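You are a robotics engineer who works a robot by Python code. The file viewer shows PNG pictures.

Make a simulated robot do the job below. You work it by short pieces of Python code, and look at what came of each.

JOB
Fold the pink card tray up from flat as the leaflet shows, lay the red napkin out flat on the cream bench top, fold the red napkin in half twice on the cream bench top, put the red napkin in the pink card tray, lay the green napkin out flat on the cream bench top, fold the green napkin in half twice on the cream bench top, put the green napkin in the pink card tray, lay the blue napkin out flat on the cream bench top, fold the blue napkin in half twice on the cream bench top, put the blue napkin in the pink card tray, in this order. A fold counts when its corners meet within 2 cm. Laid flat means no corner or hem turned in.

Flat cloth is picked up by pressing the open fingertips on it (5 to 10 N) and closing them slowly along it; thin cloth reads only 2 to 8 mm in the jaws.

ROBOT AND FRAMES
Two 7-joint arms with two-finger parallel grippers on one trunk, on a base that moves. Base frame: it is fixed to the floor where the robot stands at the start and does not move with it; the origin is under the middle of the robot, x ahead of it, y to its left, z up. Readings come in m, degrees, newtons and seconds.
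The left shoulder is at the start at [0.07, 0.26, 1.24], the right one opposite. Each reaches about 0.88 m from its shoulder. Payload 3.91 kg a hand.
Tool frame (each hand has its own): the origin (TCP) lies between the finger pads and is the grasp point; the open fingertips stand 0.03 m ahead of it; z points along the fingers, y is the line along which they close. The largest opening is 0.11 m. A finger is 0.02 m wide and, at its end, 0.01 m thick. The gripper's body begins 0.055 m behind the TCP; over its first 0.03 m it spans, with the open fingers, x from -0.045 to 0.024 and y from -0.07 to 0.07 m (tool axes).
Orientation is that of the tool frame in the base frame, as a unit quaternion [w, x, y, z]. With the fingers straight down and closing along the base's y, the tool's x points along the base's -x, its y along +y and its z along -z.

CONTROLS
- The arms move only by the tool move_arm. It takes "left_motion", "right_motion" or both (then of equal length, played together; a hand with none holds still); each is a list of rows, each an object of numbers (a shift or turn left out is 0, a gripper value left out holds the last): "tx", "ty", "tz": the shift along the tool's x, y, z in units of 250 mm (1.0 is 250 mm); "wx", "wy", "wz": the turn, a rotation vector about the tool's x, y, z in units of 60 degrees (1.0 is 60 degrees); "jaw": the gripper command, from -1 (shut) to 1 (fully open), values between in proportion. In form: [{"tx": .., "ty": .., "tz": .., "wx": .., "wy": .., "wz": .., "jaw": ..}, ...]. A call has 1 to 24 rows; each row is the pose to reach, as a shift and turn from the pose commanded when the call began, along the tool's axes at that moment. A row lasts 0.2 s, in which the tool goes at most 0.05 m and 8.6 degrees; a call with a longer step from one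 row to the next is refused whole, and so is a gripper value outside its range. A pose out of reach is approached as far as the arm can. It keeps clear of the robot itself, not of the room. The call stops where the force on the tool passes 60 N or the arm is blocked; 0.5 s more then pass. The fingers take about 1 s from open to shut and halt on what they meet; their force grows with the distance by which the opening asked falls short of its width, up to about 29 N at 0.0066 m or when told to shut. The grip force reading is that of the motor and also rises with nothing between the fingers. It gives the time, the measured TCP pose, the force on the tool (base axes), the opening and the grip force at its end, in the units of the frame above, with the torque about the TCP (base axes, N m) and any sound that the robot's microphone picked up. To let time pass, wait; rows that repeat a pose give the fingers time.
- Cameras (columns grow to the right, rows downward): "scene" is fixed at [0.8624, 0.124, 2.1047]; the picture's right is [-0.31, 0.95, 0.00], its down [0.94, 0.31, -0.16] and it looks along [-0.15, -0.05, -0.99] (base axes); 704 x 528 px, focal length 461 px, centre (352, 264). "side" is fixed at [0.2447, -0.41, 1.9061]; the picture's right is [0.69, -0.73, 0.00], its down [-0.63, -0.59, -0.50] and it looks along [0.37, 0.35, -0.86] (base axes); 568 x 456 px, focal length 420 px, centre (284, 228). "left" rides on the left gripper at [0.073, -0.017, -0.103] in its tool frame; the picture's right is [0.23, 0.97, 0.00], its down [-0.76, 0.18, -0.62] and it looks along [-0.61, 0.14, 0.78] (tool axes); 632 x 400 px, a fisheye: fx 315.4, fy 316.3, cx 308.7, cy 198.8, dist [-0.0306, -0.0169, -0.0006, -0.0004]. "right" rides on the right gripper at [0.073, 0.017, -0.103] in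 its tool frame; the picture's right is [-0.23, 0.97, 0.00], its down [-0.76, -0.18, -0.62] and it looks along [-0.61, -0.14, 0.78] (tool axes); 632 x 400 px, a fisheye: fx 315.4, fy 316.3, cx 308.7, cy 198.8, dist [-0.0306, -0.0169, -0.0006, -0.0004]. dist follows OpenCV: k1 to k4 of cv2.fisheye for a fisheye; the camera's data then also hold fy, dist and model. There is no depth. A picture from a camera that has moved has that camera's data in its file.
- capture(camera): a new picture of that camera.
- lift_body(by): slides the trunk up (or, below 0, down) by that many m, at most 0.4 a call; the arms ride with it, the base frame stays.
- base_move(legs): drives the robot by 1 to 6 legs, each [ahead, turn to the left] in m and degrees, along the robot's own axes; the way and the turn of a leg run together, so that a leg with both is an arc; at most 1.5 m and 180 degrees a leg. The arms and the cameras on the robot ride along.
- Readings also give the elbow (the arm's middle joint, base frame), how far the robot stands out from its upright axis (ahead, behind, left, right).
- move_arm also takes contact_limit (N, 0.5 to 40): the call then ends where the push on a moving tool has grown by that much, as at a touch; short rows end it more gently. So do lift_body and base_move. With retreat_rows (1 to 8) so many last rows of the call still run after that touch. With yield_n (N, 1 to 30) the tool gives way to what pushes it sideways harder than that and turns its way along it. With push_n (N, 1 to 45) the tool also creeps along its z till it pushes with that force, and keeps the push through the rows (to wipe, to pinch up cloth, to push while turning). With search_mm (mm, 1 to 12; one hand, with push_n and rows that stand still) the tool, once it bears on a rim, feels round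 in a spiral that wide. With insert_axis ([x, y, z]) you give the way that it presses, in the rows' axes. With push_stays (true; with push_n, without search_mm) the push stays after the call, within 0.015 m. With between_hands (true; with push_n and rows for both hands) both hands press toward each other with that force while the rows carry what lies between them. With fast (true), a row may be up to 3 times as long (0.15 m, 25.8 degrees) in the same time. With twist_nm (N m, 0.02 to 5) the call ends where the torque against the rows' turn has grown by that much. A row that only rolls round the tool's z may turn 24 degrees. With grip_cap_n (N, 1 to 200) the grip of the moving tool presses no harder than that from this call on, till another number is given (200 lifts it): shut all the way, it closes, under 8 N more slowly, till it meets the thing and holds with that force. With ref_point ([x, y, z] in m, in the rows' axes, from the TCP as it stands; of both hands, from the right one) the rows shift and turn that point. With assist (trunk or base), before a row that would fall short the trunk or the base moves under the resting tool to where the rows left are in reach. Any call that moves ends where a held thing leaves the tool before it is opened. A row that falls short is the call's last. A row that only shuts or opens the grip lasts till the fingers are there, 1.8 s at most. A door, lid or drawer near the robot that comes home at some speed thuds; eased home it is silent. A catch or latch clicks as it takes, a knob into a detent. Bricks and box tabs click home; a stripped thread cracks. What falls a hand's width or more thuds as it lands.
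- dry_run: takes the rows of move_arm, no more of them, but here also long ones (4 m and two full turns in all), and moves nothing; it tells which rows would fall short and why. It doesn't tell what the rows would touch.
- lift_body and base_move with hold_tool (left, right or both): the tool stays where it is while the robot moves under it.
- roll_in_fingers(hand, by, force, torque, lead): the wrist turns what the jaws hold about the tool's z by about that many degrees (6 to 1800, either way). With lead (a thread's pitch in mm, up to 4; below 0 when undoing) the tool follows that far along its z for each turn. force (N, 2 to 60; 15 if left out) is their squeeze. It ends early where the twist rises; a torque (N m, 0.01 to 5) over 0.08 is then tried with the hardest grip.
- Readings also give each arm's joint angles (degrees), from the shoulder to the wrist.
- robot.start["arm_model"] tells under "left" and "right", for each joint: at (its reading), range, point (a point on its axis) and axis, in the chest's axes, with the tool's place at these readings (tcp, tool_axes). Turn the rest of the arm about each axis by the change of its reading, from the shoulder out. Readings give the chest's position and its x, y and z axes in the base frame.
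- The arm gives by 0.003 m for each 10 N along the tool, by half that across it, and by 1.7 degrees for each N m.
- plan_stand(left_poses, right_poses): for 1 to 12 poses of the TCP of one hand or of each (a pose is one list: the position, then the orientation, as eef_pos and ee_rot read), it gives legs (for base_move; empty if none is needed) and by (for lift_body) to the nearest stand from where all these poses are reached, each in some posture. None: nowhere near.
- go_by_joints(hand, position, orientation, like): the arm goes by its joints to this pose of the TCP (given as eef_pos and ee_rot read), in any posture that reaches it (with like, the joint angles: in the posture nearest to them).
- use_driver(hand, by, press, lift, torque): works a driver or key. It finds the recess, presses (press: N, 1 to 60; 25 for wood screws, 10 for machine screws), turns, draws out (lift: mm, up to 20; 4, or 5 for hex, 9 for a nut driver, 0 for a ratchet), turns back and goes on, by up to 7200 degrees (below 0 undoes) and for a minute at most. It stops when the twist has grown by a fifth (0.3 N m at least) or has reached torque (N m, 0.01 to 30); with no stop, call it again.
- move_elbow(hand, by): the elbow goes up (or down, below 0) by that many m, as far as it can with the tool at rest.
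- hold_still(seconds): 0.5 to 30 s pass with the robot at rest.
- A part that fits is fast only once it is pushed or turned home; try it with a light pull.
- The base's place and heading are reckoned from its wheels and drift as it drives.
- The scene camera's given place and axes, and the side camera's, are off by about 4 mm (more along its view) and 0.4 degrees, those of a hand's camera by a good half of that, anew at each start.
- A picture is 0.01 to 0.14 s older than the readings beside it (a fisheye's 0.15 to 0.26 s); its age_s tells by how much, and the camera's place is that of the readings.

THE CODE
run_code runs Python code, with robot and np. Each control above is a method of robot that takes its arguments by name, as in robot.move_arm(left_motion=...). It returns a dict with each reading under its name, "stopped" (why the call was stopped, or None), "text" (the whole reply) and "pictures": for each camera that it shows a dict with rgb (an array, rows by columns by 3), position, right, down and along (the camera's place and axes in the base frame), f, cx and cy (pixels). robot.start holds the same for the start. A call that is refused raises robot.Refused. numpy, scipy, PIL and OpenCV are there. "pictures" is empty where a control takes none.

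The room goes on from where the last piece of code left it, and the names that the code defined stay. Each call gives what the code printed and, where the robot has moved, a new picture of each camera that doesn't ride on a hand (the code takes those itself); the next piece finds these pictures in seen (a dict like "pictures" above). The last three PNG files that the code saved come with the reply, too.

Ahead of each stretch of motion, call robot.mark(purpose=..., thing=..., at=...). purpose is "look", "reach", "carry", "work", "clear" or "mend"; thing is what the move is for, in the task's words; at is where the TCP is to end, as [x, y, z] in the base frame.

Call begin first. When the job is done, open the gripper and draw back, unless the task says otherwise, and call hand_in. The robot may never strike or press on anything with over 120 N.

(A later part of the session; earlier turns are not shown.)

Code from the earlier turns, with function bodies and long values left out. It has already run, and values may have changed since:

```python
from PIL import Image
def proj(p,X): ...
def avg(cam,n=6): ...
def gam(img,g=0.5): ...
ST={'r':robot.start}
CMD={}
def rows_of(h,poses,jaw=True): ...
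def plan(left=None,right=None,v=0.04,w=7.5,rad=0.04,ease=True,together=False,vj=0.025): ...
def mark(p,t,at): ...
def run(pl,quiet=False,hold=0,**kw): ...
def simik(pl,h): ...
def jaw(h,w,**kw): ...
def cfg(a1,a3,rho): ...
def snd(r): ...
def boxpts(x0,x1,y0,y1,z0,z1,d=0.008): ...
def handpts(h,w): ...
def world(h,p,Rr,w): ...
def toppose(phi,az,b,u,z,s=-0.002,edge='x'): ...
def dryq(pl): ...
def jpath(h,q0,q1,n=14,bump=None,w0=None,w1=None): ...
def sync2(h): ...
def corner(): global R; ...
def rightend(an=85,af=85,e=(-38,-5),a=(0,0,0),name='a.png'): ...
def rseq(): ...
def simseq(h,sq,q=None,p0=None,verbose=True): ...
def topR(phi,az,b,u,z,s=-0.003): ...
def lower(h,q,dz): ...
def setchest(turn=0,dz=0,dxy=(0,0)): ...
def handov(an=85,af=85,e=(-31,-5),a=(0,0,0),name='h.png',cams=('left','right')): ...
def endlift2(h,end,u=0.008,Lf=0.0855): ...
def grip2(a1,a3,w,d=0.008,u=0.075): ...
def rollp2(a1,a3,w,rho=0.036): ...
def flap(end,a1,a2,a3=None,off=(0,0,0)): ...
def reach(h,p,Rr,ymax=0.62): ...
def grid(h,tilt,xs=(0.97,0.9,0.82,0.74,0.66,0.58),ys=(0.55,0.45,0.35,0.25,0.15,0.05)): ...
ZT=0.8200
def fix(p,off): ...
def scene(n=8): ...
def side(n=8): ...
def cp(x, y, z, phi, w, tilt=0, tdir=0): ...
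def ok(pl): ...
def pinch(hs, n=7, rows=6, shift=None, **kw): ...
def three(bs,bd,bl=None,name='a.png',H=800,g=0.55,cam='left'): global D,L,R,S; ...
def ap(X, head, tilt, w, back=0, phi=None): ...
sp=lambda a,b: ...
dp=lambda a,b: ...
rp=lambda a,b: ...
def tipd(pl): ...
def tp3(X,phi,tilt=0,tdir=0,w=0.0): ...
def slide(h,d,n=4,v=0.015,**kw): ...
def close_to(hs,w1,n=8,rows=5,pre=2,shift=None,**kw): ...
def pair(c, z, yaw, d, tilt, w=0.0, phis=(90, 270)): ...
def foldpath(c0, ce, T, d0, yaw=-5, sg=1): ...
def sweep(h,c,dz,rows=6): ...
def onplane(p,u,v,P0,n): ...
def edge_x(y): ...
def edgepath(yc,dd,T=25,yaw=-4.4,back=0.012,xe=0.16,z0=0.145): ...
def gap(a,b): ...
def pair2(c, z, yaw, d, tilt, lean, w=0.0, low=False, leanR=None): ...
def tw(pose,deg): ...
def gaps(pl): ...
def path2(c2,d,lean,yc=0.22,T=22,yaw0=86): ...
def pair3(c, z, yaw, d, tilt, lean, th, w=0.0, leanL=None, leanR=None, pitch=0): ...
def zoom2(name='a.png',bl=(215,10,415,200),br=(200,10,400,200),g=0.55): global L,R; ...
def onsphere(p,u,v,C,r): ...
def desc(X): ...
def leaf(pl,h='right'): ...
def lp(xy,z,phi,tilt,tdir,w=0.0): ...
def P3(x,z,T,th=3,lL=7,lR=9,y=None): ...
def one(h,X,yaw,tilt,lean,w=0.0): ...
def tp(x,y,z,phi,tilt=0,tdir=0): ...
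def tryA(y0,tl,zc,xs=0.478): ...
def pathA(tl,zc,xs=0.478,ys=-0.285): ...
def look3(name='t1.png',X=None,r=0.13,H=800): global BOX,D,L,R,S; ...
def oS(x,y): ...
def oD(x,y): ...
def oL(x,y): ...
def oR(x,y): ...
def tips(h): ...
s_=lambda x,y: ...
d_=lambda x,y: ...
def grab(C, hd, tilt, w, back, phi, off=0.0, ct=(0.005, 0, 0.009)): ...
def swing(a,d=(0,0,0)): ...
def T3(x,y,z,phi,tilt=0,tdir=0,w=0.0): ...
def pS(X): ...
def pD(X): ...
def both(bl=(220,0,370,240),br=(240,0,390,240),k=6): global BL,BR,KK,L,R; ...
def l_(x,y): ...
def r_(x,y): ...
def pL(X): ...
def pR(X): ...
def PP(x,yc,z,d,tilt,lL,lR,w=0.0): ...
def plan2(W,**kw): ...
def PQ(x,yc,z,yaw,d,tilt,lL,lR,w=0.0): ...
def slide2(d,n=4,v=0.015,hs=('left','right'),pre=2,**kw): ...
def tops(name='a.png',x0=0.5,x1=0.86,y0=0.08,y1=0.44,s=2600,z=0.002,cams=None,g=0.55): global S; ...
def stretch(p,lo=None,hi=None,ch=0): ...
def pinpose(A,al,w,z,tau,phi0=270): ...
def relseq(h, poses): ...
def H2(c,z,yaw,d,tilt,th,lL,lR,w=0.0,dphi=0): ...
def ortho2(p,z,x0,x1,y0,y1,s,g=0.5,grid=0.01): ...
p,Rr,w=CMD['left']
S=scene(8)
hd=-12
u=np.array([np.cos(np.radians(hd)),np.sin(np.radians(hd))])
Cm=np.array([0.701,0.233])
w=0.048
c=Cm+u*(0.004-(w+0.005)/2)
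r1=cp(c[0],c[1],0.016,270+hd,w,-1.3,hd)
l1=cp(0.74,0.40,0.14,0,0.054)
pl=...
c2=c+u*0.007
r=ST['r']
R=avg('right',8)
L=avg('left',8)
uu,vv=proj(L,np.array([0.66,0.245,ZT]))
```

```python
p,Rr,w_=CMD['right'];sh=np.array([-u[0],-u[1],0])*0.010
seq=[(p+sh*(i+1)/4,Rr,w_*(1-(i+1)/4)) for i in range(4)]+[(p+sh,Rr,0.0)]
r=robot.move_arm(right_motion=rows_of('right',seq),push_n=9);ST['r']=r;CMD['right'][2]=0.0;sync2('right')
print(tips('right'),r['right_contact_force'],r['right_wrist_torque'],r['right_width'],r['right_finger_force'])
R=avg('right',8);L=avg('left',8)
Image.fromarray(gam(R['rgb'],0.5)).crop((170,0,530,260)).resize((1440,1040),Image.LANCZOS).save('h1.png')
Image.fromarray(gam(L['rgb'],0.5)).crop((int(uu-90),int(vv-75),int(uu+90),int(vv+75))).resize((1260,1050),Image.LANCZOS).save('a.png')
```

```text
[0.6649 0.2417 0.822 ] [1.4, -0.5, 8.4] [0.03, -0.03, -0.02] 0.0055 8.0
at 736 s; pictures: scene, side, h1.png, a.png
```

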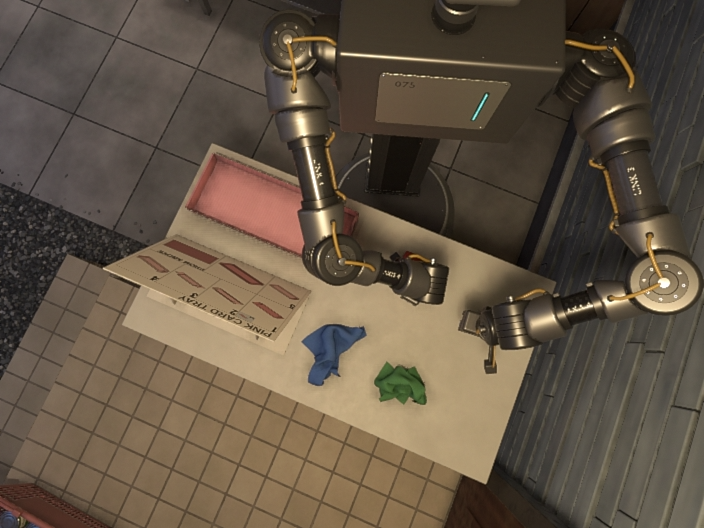

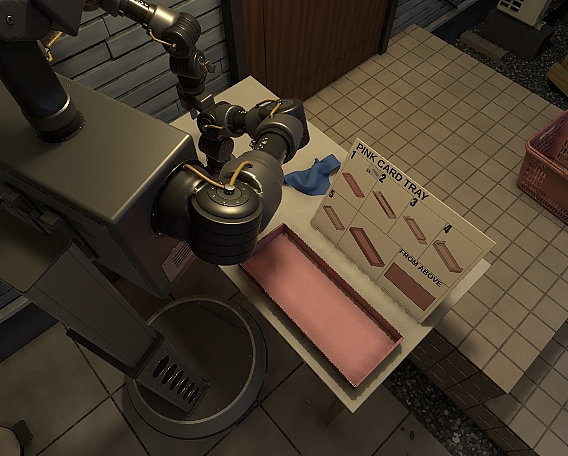

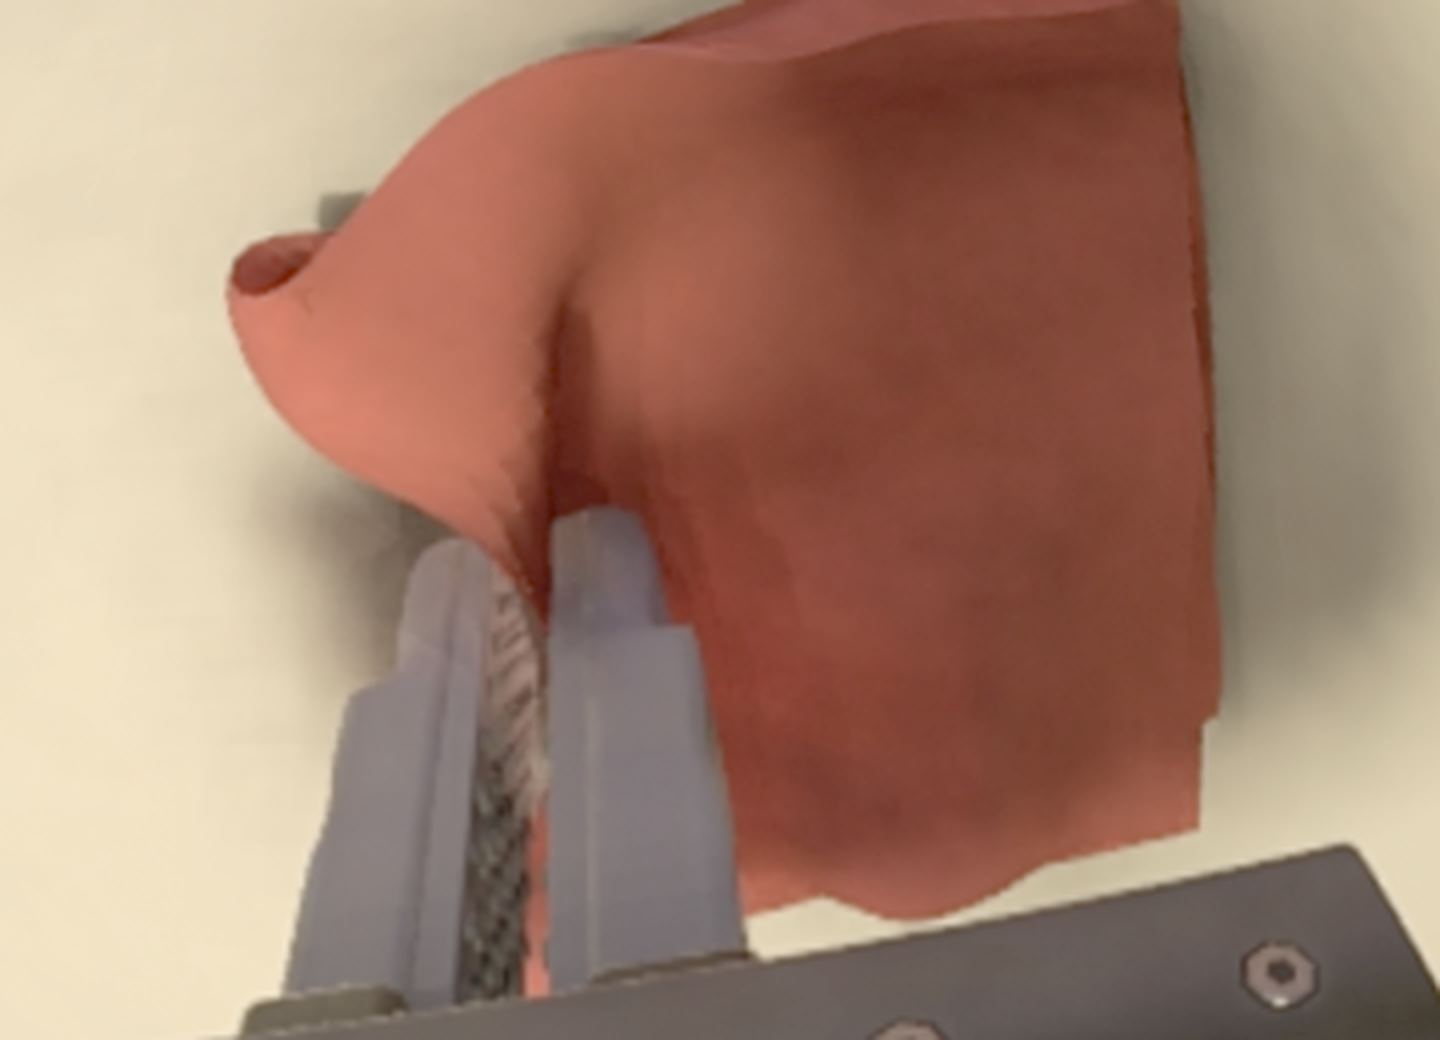

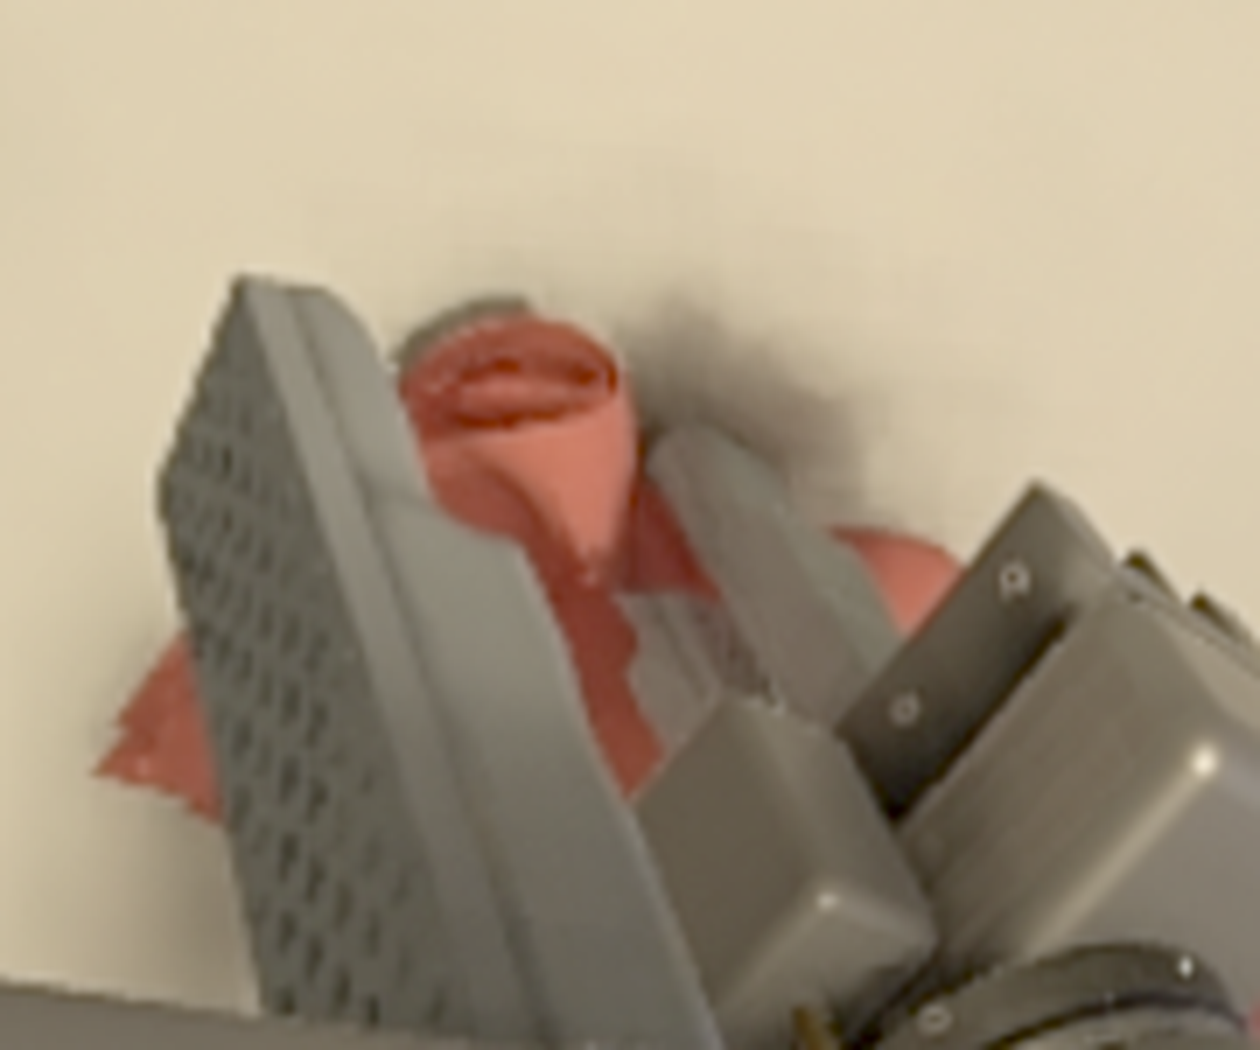

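```python
jaw('right',0,grip_cap_n=25);print(ST['r']['right_width'],ST['r']['right_finger_force'])
t=tips('right');r1=T3(t[0]-0.02,t[1],0.06,260,-8,hd)
mark('carry','red napkin',r1[0]);run(plan(right=[T3(t[0]-0.003,t[1],0.025,258,-3,hd),r1],v=0.018),quiet=True)
r=ST['r'];print(tips('right'),r['right_contact_force'],r['right_width'],r['right_finger_force'])
R=avg('right',8);L=avg('left',8)
Image.fromarray(gam(R['rgb'],0.5)).crop((170,0,530,260)).resize((1440,1040),Image.LANCZOS).save('h1.png')
Image.fromarray(gam(L['rgb'],0.5)).crop((int(uu-90),int(vv-45),int(uu+110),int(vv+105))).resize((1400,1050),Image.LANCZOS).save('a.png')
```

```text
0.0033 26.0
[0.6438 0.2409 0.8795] [0.6, -0.4, -0.2] 0.0033 25.3
at 739 s; pictures: scene, side, h1.png, a.png
```

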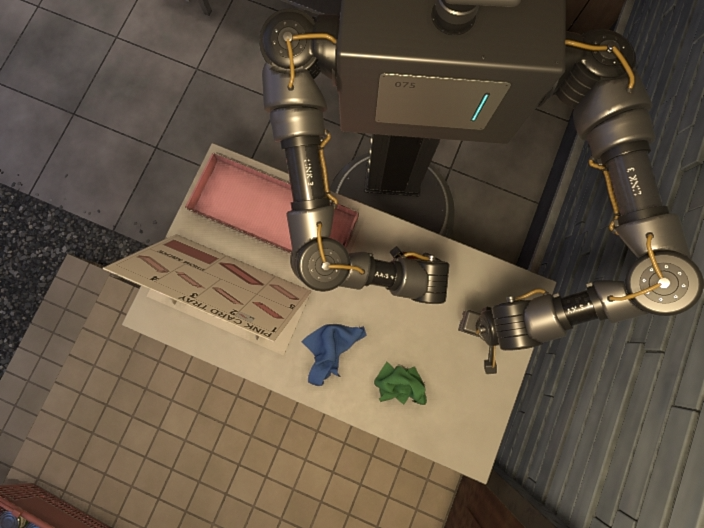

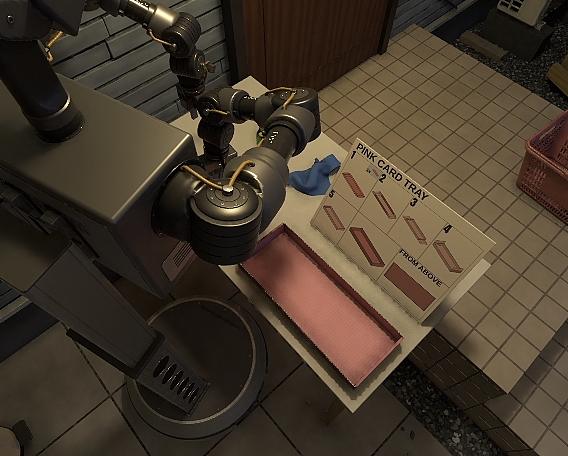

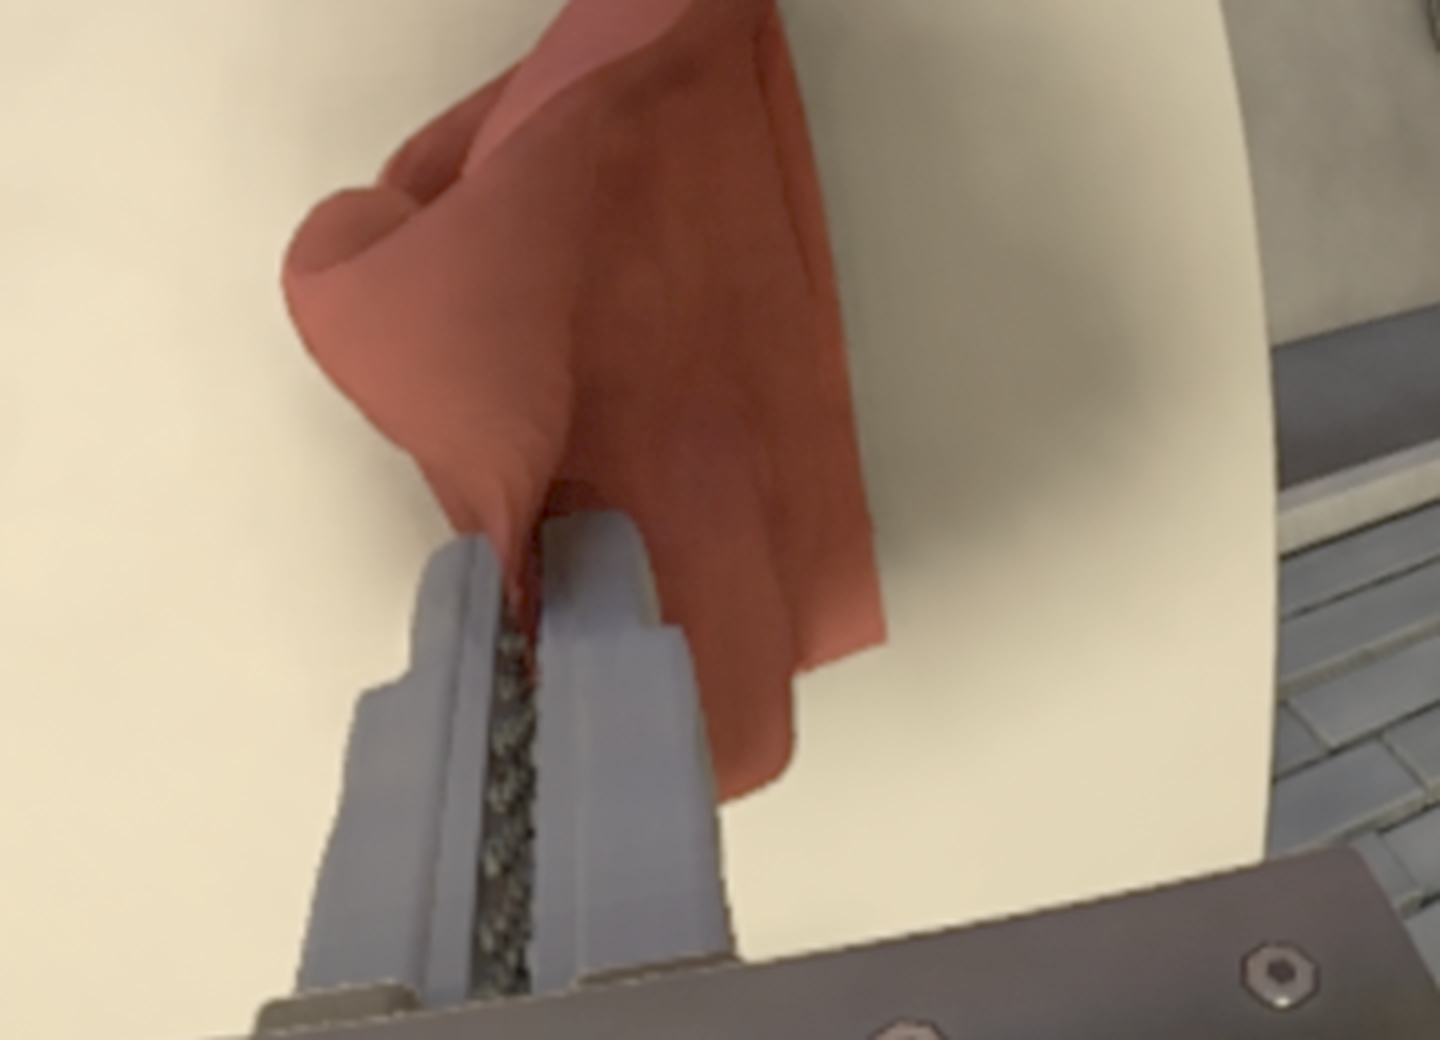

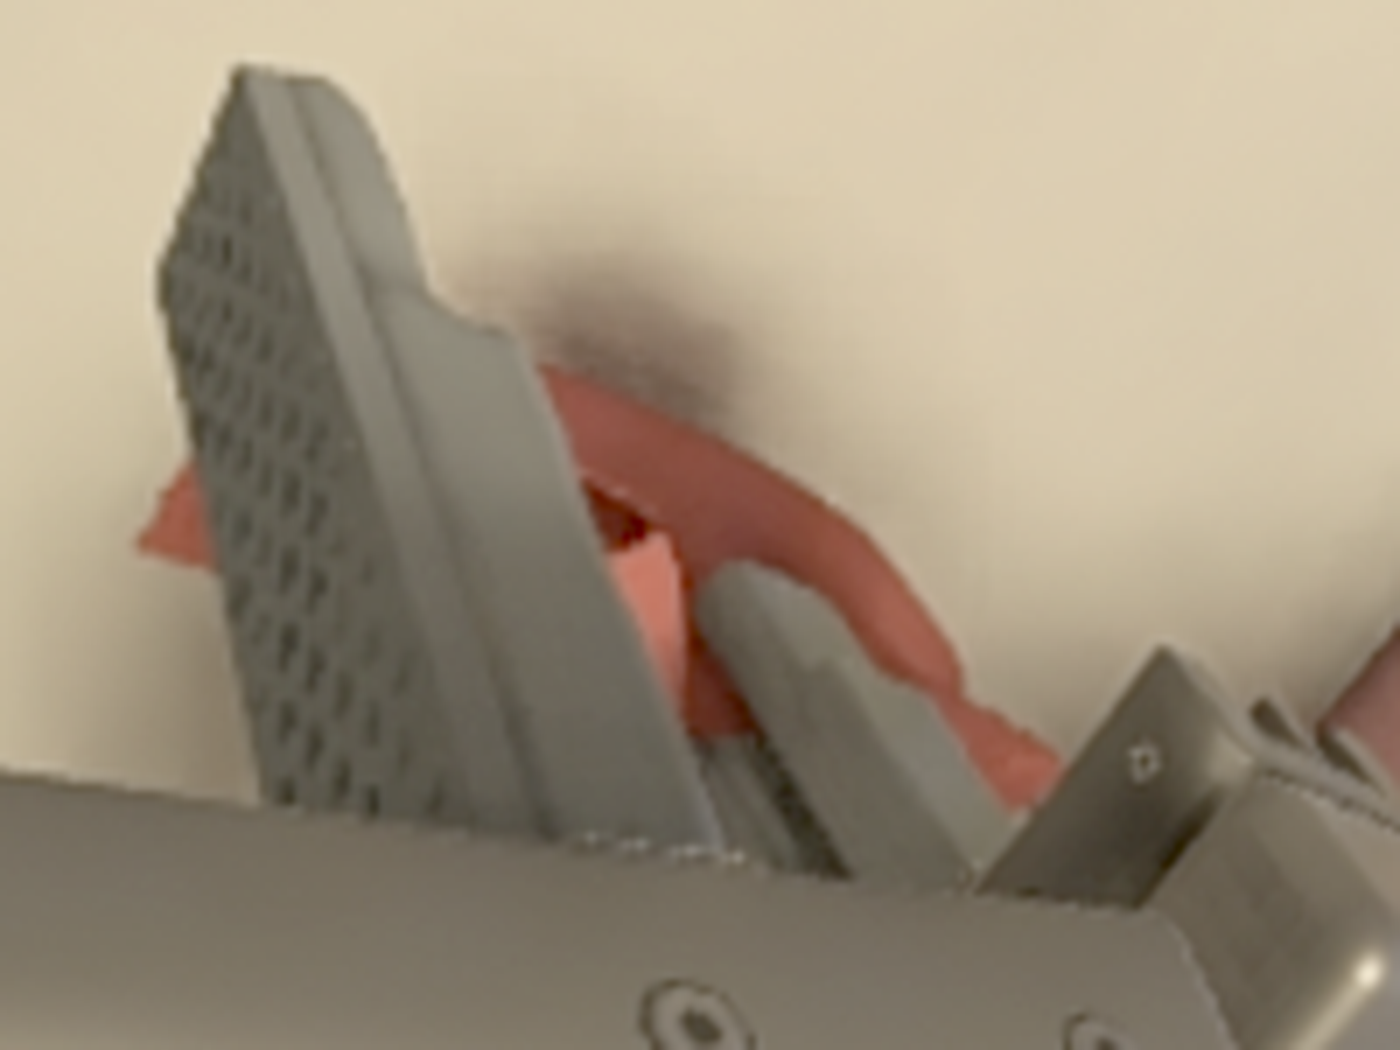

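```python
mark('look','red napkin',CMD['left'][0]);jaw('left',0.006)
R=avg('right',10);L=avg('left',14)
Image.fromarray(gam(R['rgb'],0.5)).crop((200,0,460,230)).resize((1300,1150),Image.LANCZOS).save('h1.png')
Image.fromarray(gam(L['rgb'],0.45)).crop((int(uu-90),int(vv-25),int(uu+90),int(vv+85))).resize((1800,1100),Image.LANCZOS).save('a.png')
D=side(8);uu2,vv2=proj(D,np.array([0.64,0.245,ZT+0.03]));Image.fromarray(gam(D['rgb'],0.45)).crop((int(uu2-40),int(vv2-40),int(uu2+40),int(vv2+40))).resize((800,800),Image.BICUBIC).save('t1.png')
```

```text
at 740 s; pictures: scene, side, h1.png, a.png, t1.png
```

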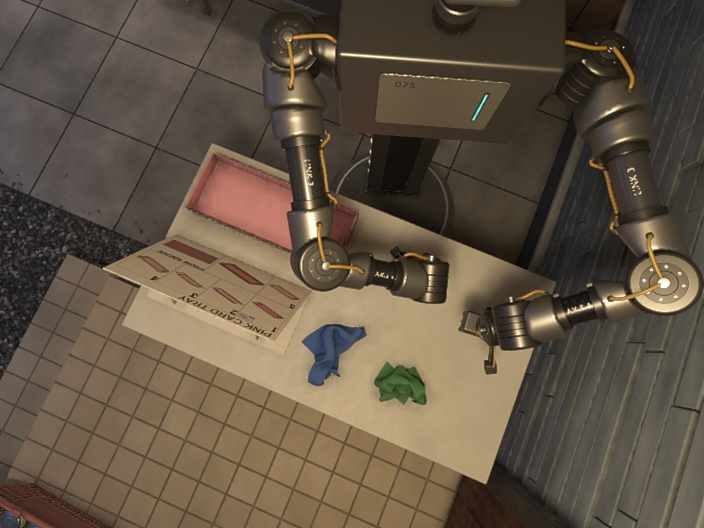

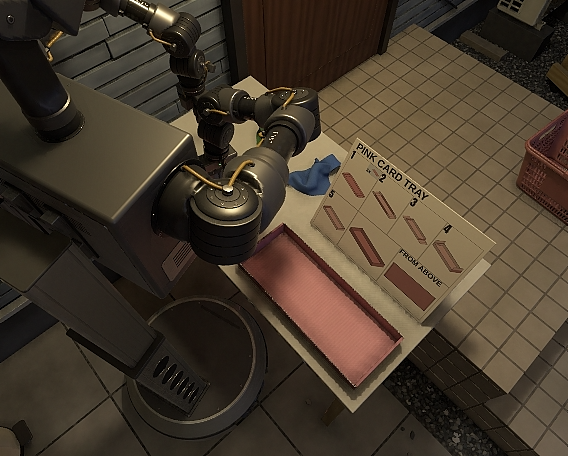

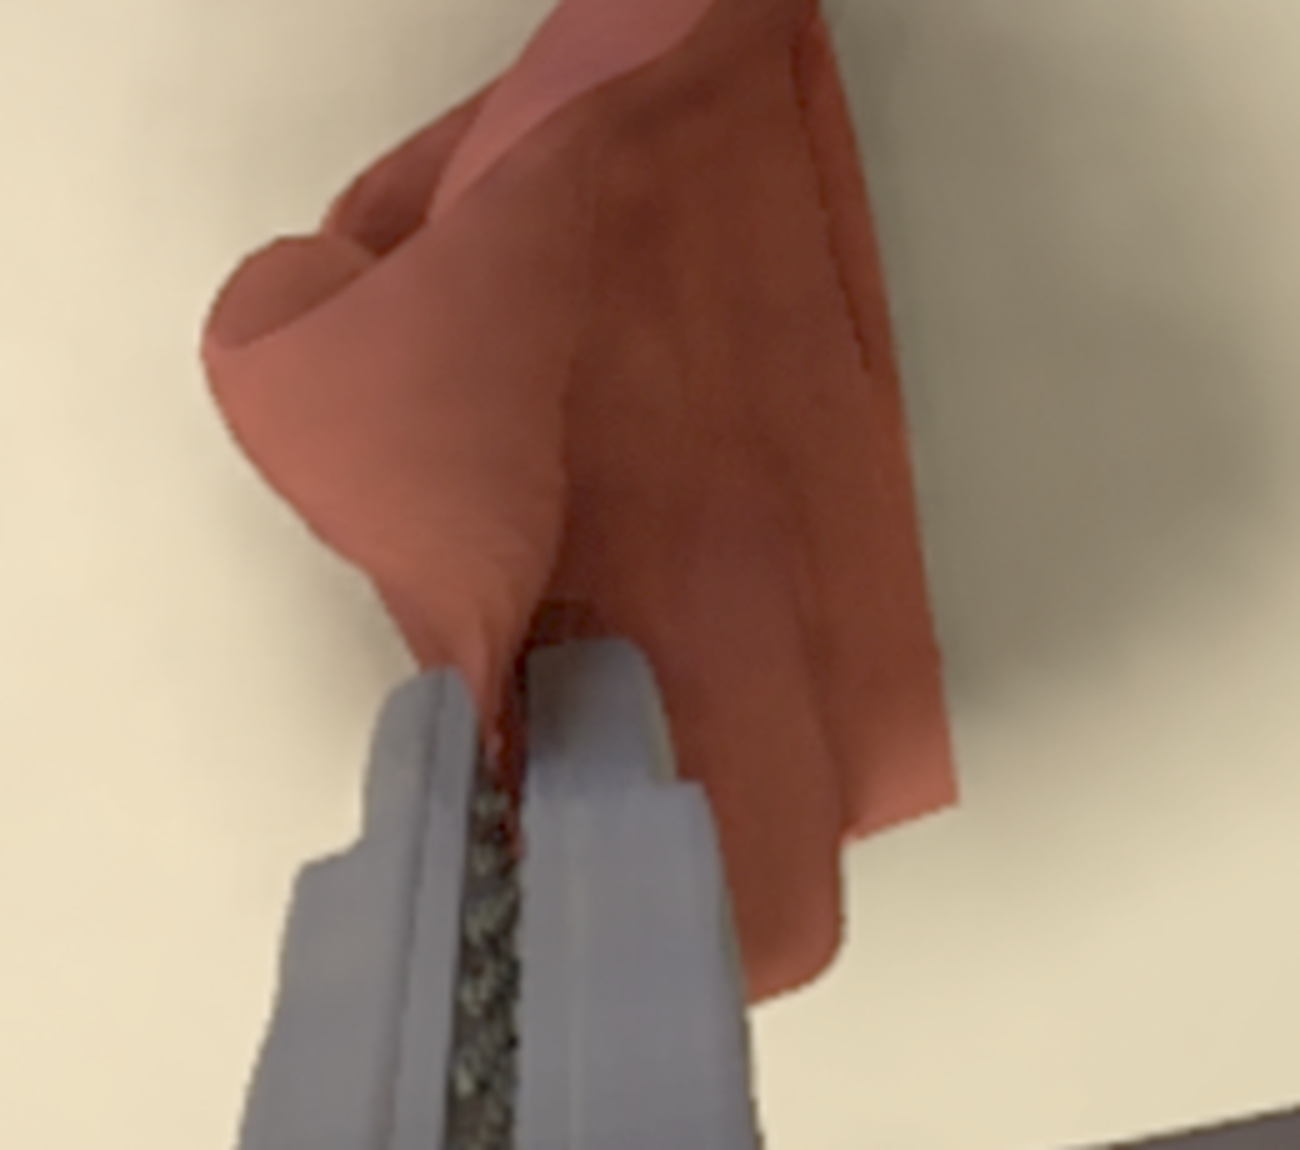

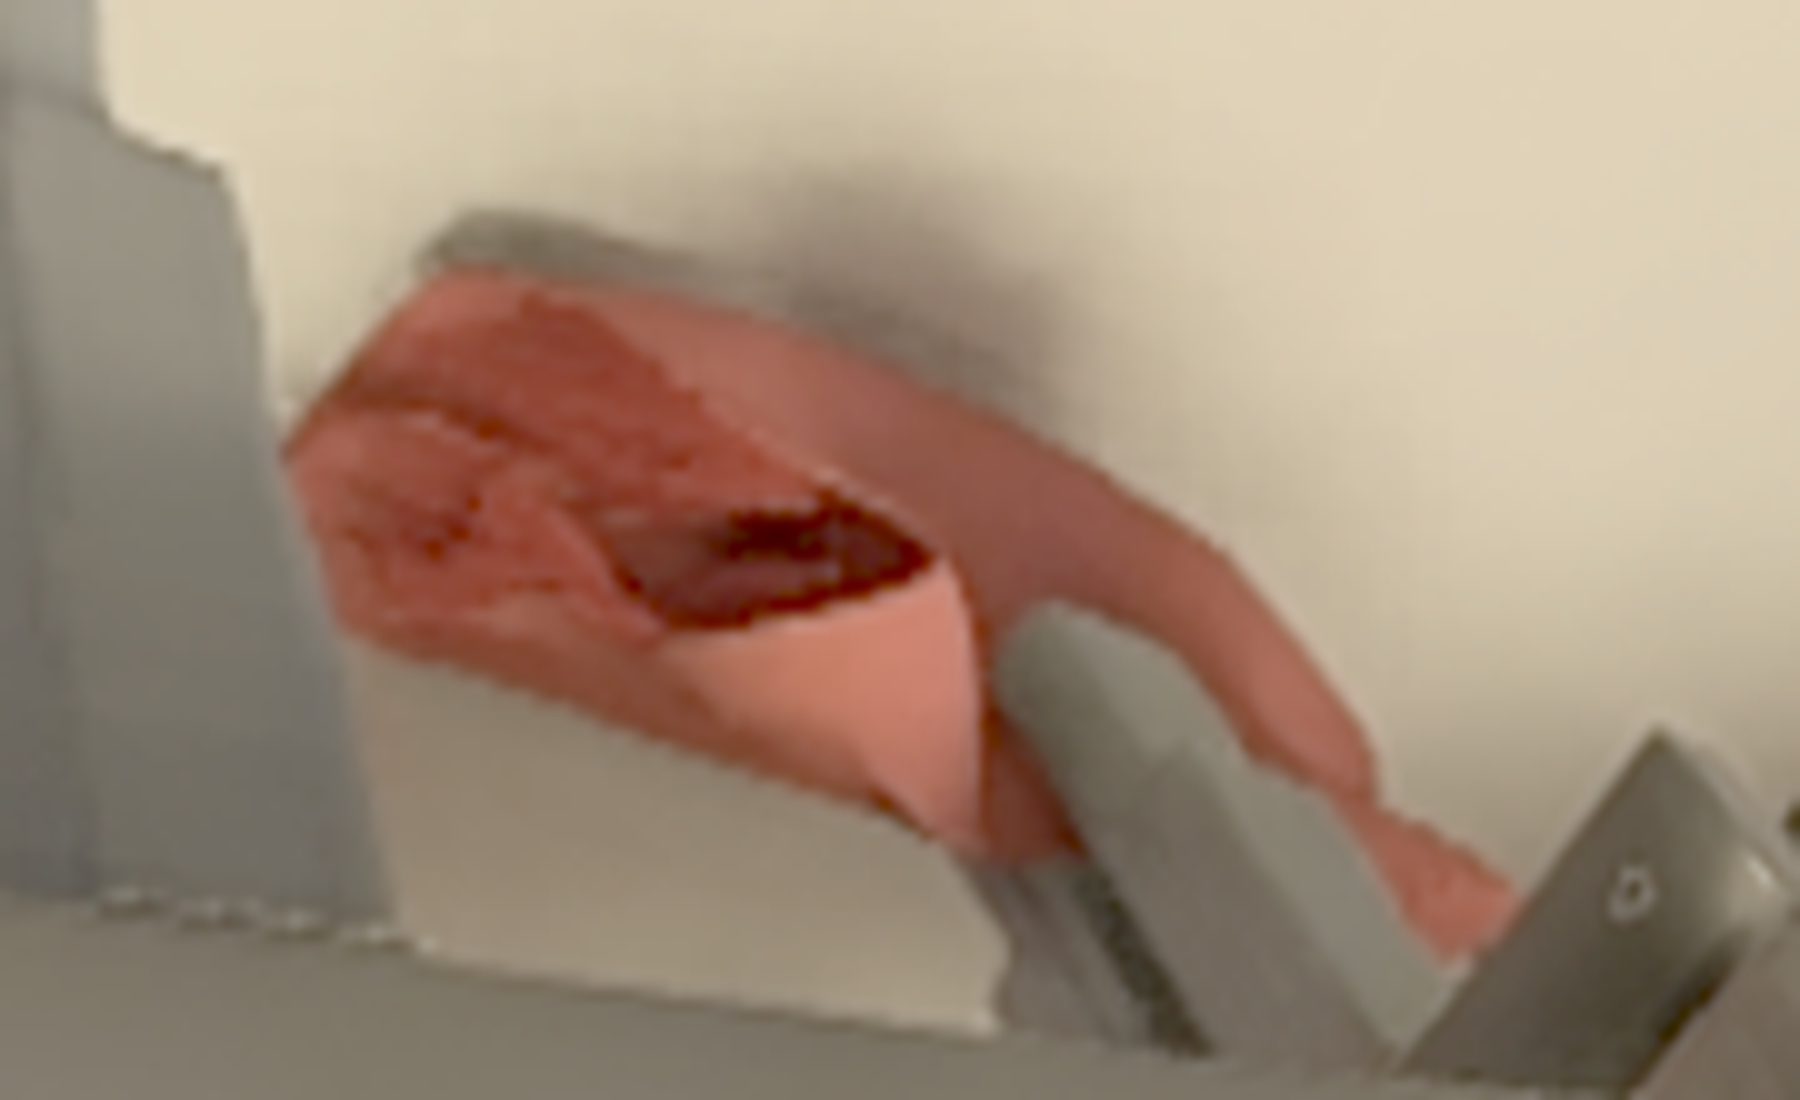

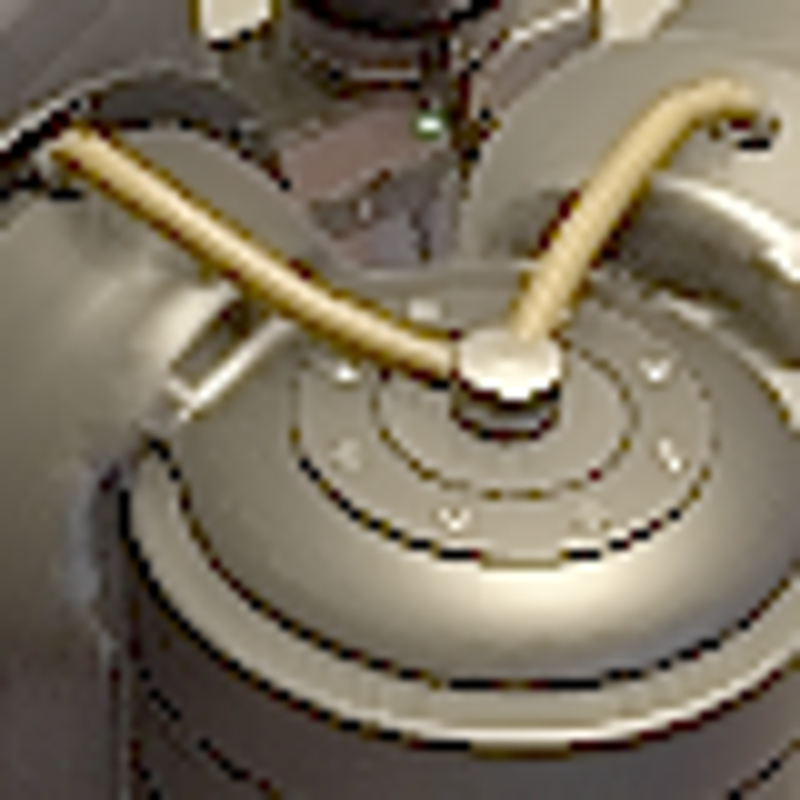

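```python
def TR(x,y,z,tilt,w=0.0,phi=265.5): return T3(x,y,z,phi,tilt,-4.5,w)
def slotpath(yc):
    xw=0.487+(yc+0.41)/0.44*0.03   # near wall
    def P(dx,z,t,w=0.0): return TR(xw+dx,yc+0.007-0.079*dx,z,t,w)
    return P
P=slotpath(-0.333)
Wc=[TR(0.625,0.21,0.14,-8,phi=262),TR(0.56,-0.05,0.165,-12),TR(0.48,-0.28,0.15,-25),P(-0.036,0.125,-30)]
Wd=[P(-0.034,0.097,-30),P(0.03,0.075,-20),P(0.085,0.052,-6),P(0.113,0.016,4)]
pl=plan(right=Wc,v=0.04);print(len(pl['right']),dryq(pl),leaf(pl))
pl=plan(right=Wc+Wd,v=0.045);print(len(pl['right']),dryq(pl),leaf(pl));print(simik(pl,'right'))
```

```text
18 right hand would fall short: row 9, 10, 11, 12, 13, 14, 15, 16, 17, 18 (row 9: joint 3, 4 at its end (1 is at the shoulder); short by 0.011 m and 0.0 degrees; another posture of the arm reaches the last pose; with assist the robot looks for a place from which the rows are in reach) 0.237
22 right hand would fall short: row 9, 10, 11, 12, 13, 14, 15, 16, 17 (row 9: joint 3, 4 at its end (1 is at the shoulder); short by 0.042 m and 1.0 degrees; another posture of the arm reaches the last pose; with assist the robot looks for a place from which the rows are in reach) 0.147
(array([ 0.01,  0.  , -0.02, -0.06, -0.09, -0.13, -0.16, -0.2 , -0.24, -0.29, -0.34, -0.39, -0.43, -0.47, -0.49, -0.49, -0.48, -0.48, -0.48, -0.48,
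       -0.48, -0.47]), array([  77.,   80., -147.,  117.,  -19.,  -30.,   36.]))
at 740 s; pictures: scene, side
```

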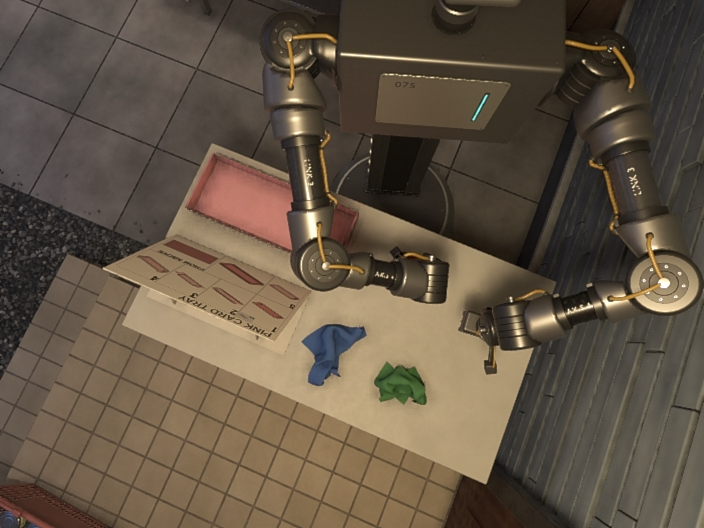

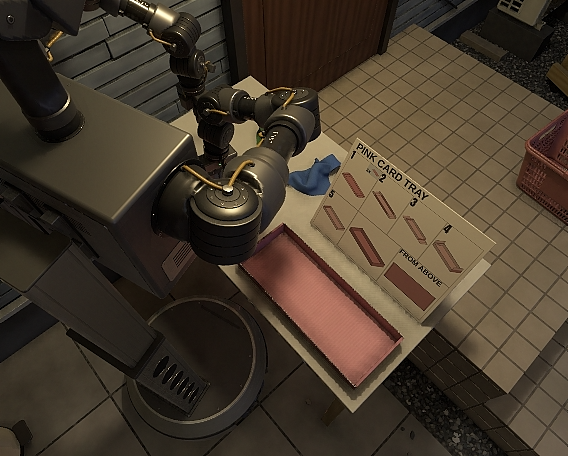

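```python
for t1,t2,xm,z in ((-20,-40,0.60,0.145),(-25,-45,0.60,0.14),(-15,-35,0.62,0.14),(-30,-50,0.58,0.14)):
    Wc=[TR(0.635,0.21,0.13,-10,phi=262),TR(xm,-0.05,z,t1),TR(0.53,-0.28,z,t2+5),P(-0.03,0.125,t2)]
    Wd=[P(-0.028,0.097,t2),P(0.03,0.075,t2+12),P(0.085,0.052,-12),P(0.113,0.016,0)]
    pl=plan(right=Wc+Wd,v=0.048,w=8);print(t1,t2,len(pl['right']),dryq(pl)[:200],leaf(pl),simik(pl,'right')[1])
```

```text
-20 -40 21 every row is in reach 0.145 [  57.   82. -120.  115.  -31.  -26.   37.]
-25 -45 22 every row is in reach 0.145 [  57.   82. -120.  115.  -31.  -26.   37.]
-15 -35 21 every row is in reach 0.145 [  58.   82. -121.  115.  -31.  -26.   37.]
-30 -50 22 every row is in reach 0.145 [  57.   82. -119.  115.  -31.  -26.   37.]
at 740 s; pictures: scene, side
```

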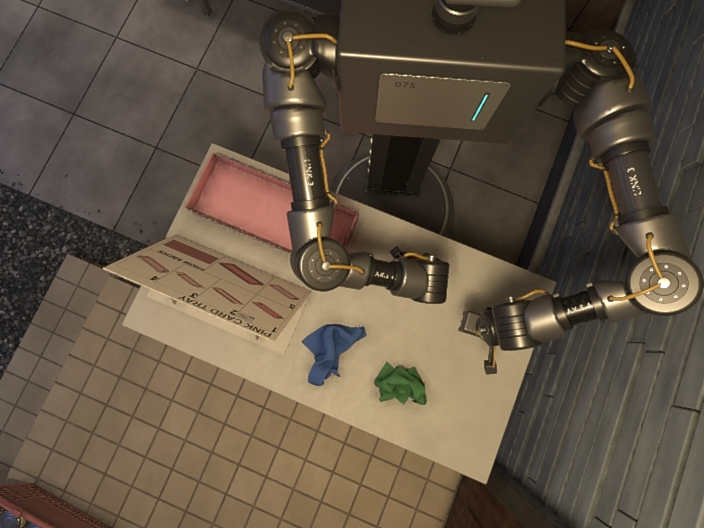

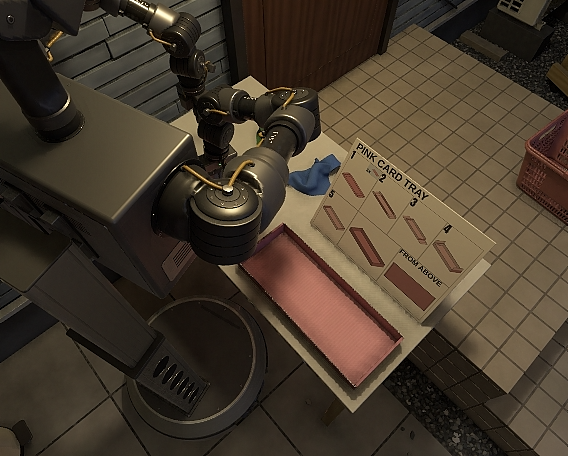

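```python
t1,t2=-16,-36
Wc=[TR(0.635,0.225,0.13,-10,phi=262),TR(0.62,-0.05,0.148,t1),TR(0.53,-0.28,0.145,t2+5),P(-0.03,0.135,t2)]
pl=plan(right=Wc,v=0.035,w=7)
if ok(pl) and leaf(pl)>0.1:
    mark('carry','red napkin',P(0.113,0.016,0)[0]);run(pl)
look3('t1.png',tips('right')+[0,0,-0.04],0.13,800)
```

```text
t 744.8 stopped None {}
left [0.7392 0.3983 0.9906] z [ 0.004  0.002 -1.   ] phi 0.5 F [-0.3, -0.3, 0.2] w 0.0066 g 0.0 
    q [93.8, 19.9, -122.4, 97.4, -58.6, -0.5, -26.8] el [0.6191, 0.5631, 1.3777]
right [ 0.4769 -0.3258  0.9801] z [-0.582  0.047 -0.811] phi -94.9 F [0.5, -0.4, 0.8] w 0.0033 g 25.1 
    q [72.3, 88.1, -119.8, 128.2, -72.8, 0.6, 54.0] el [0.5316, -0.4876, 1.3443]
at 746 s; pictures: scene, side, t1.png, h1.png
```

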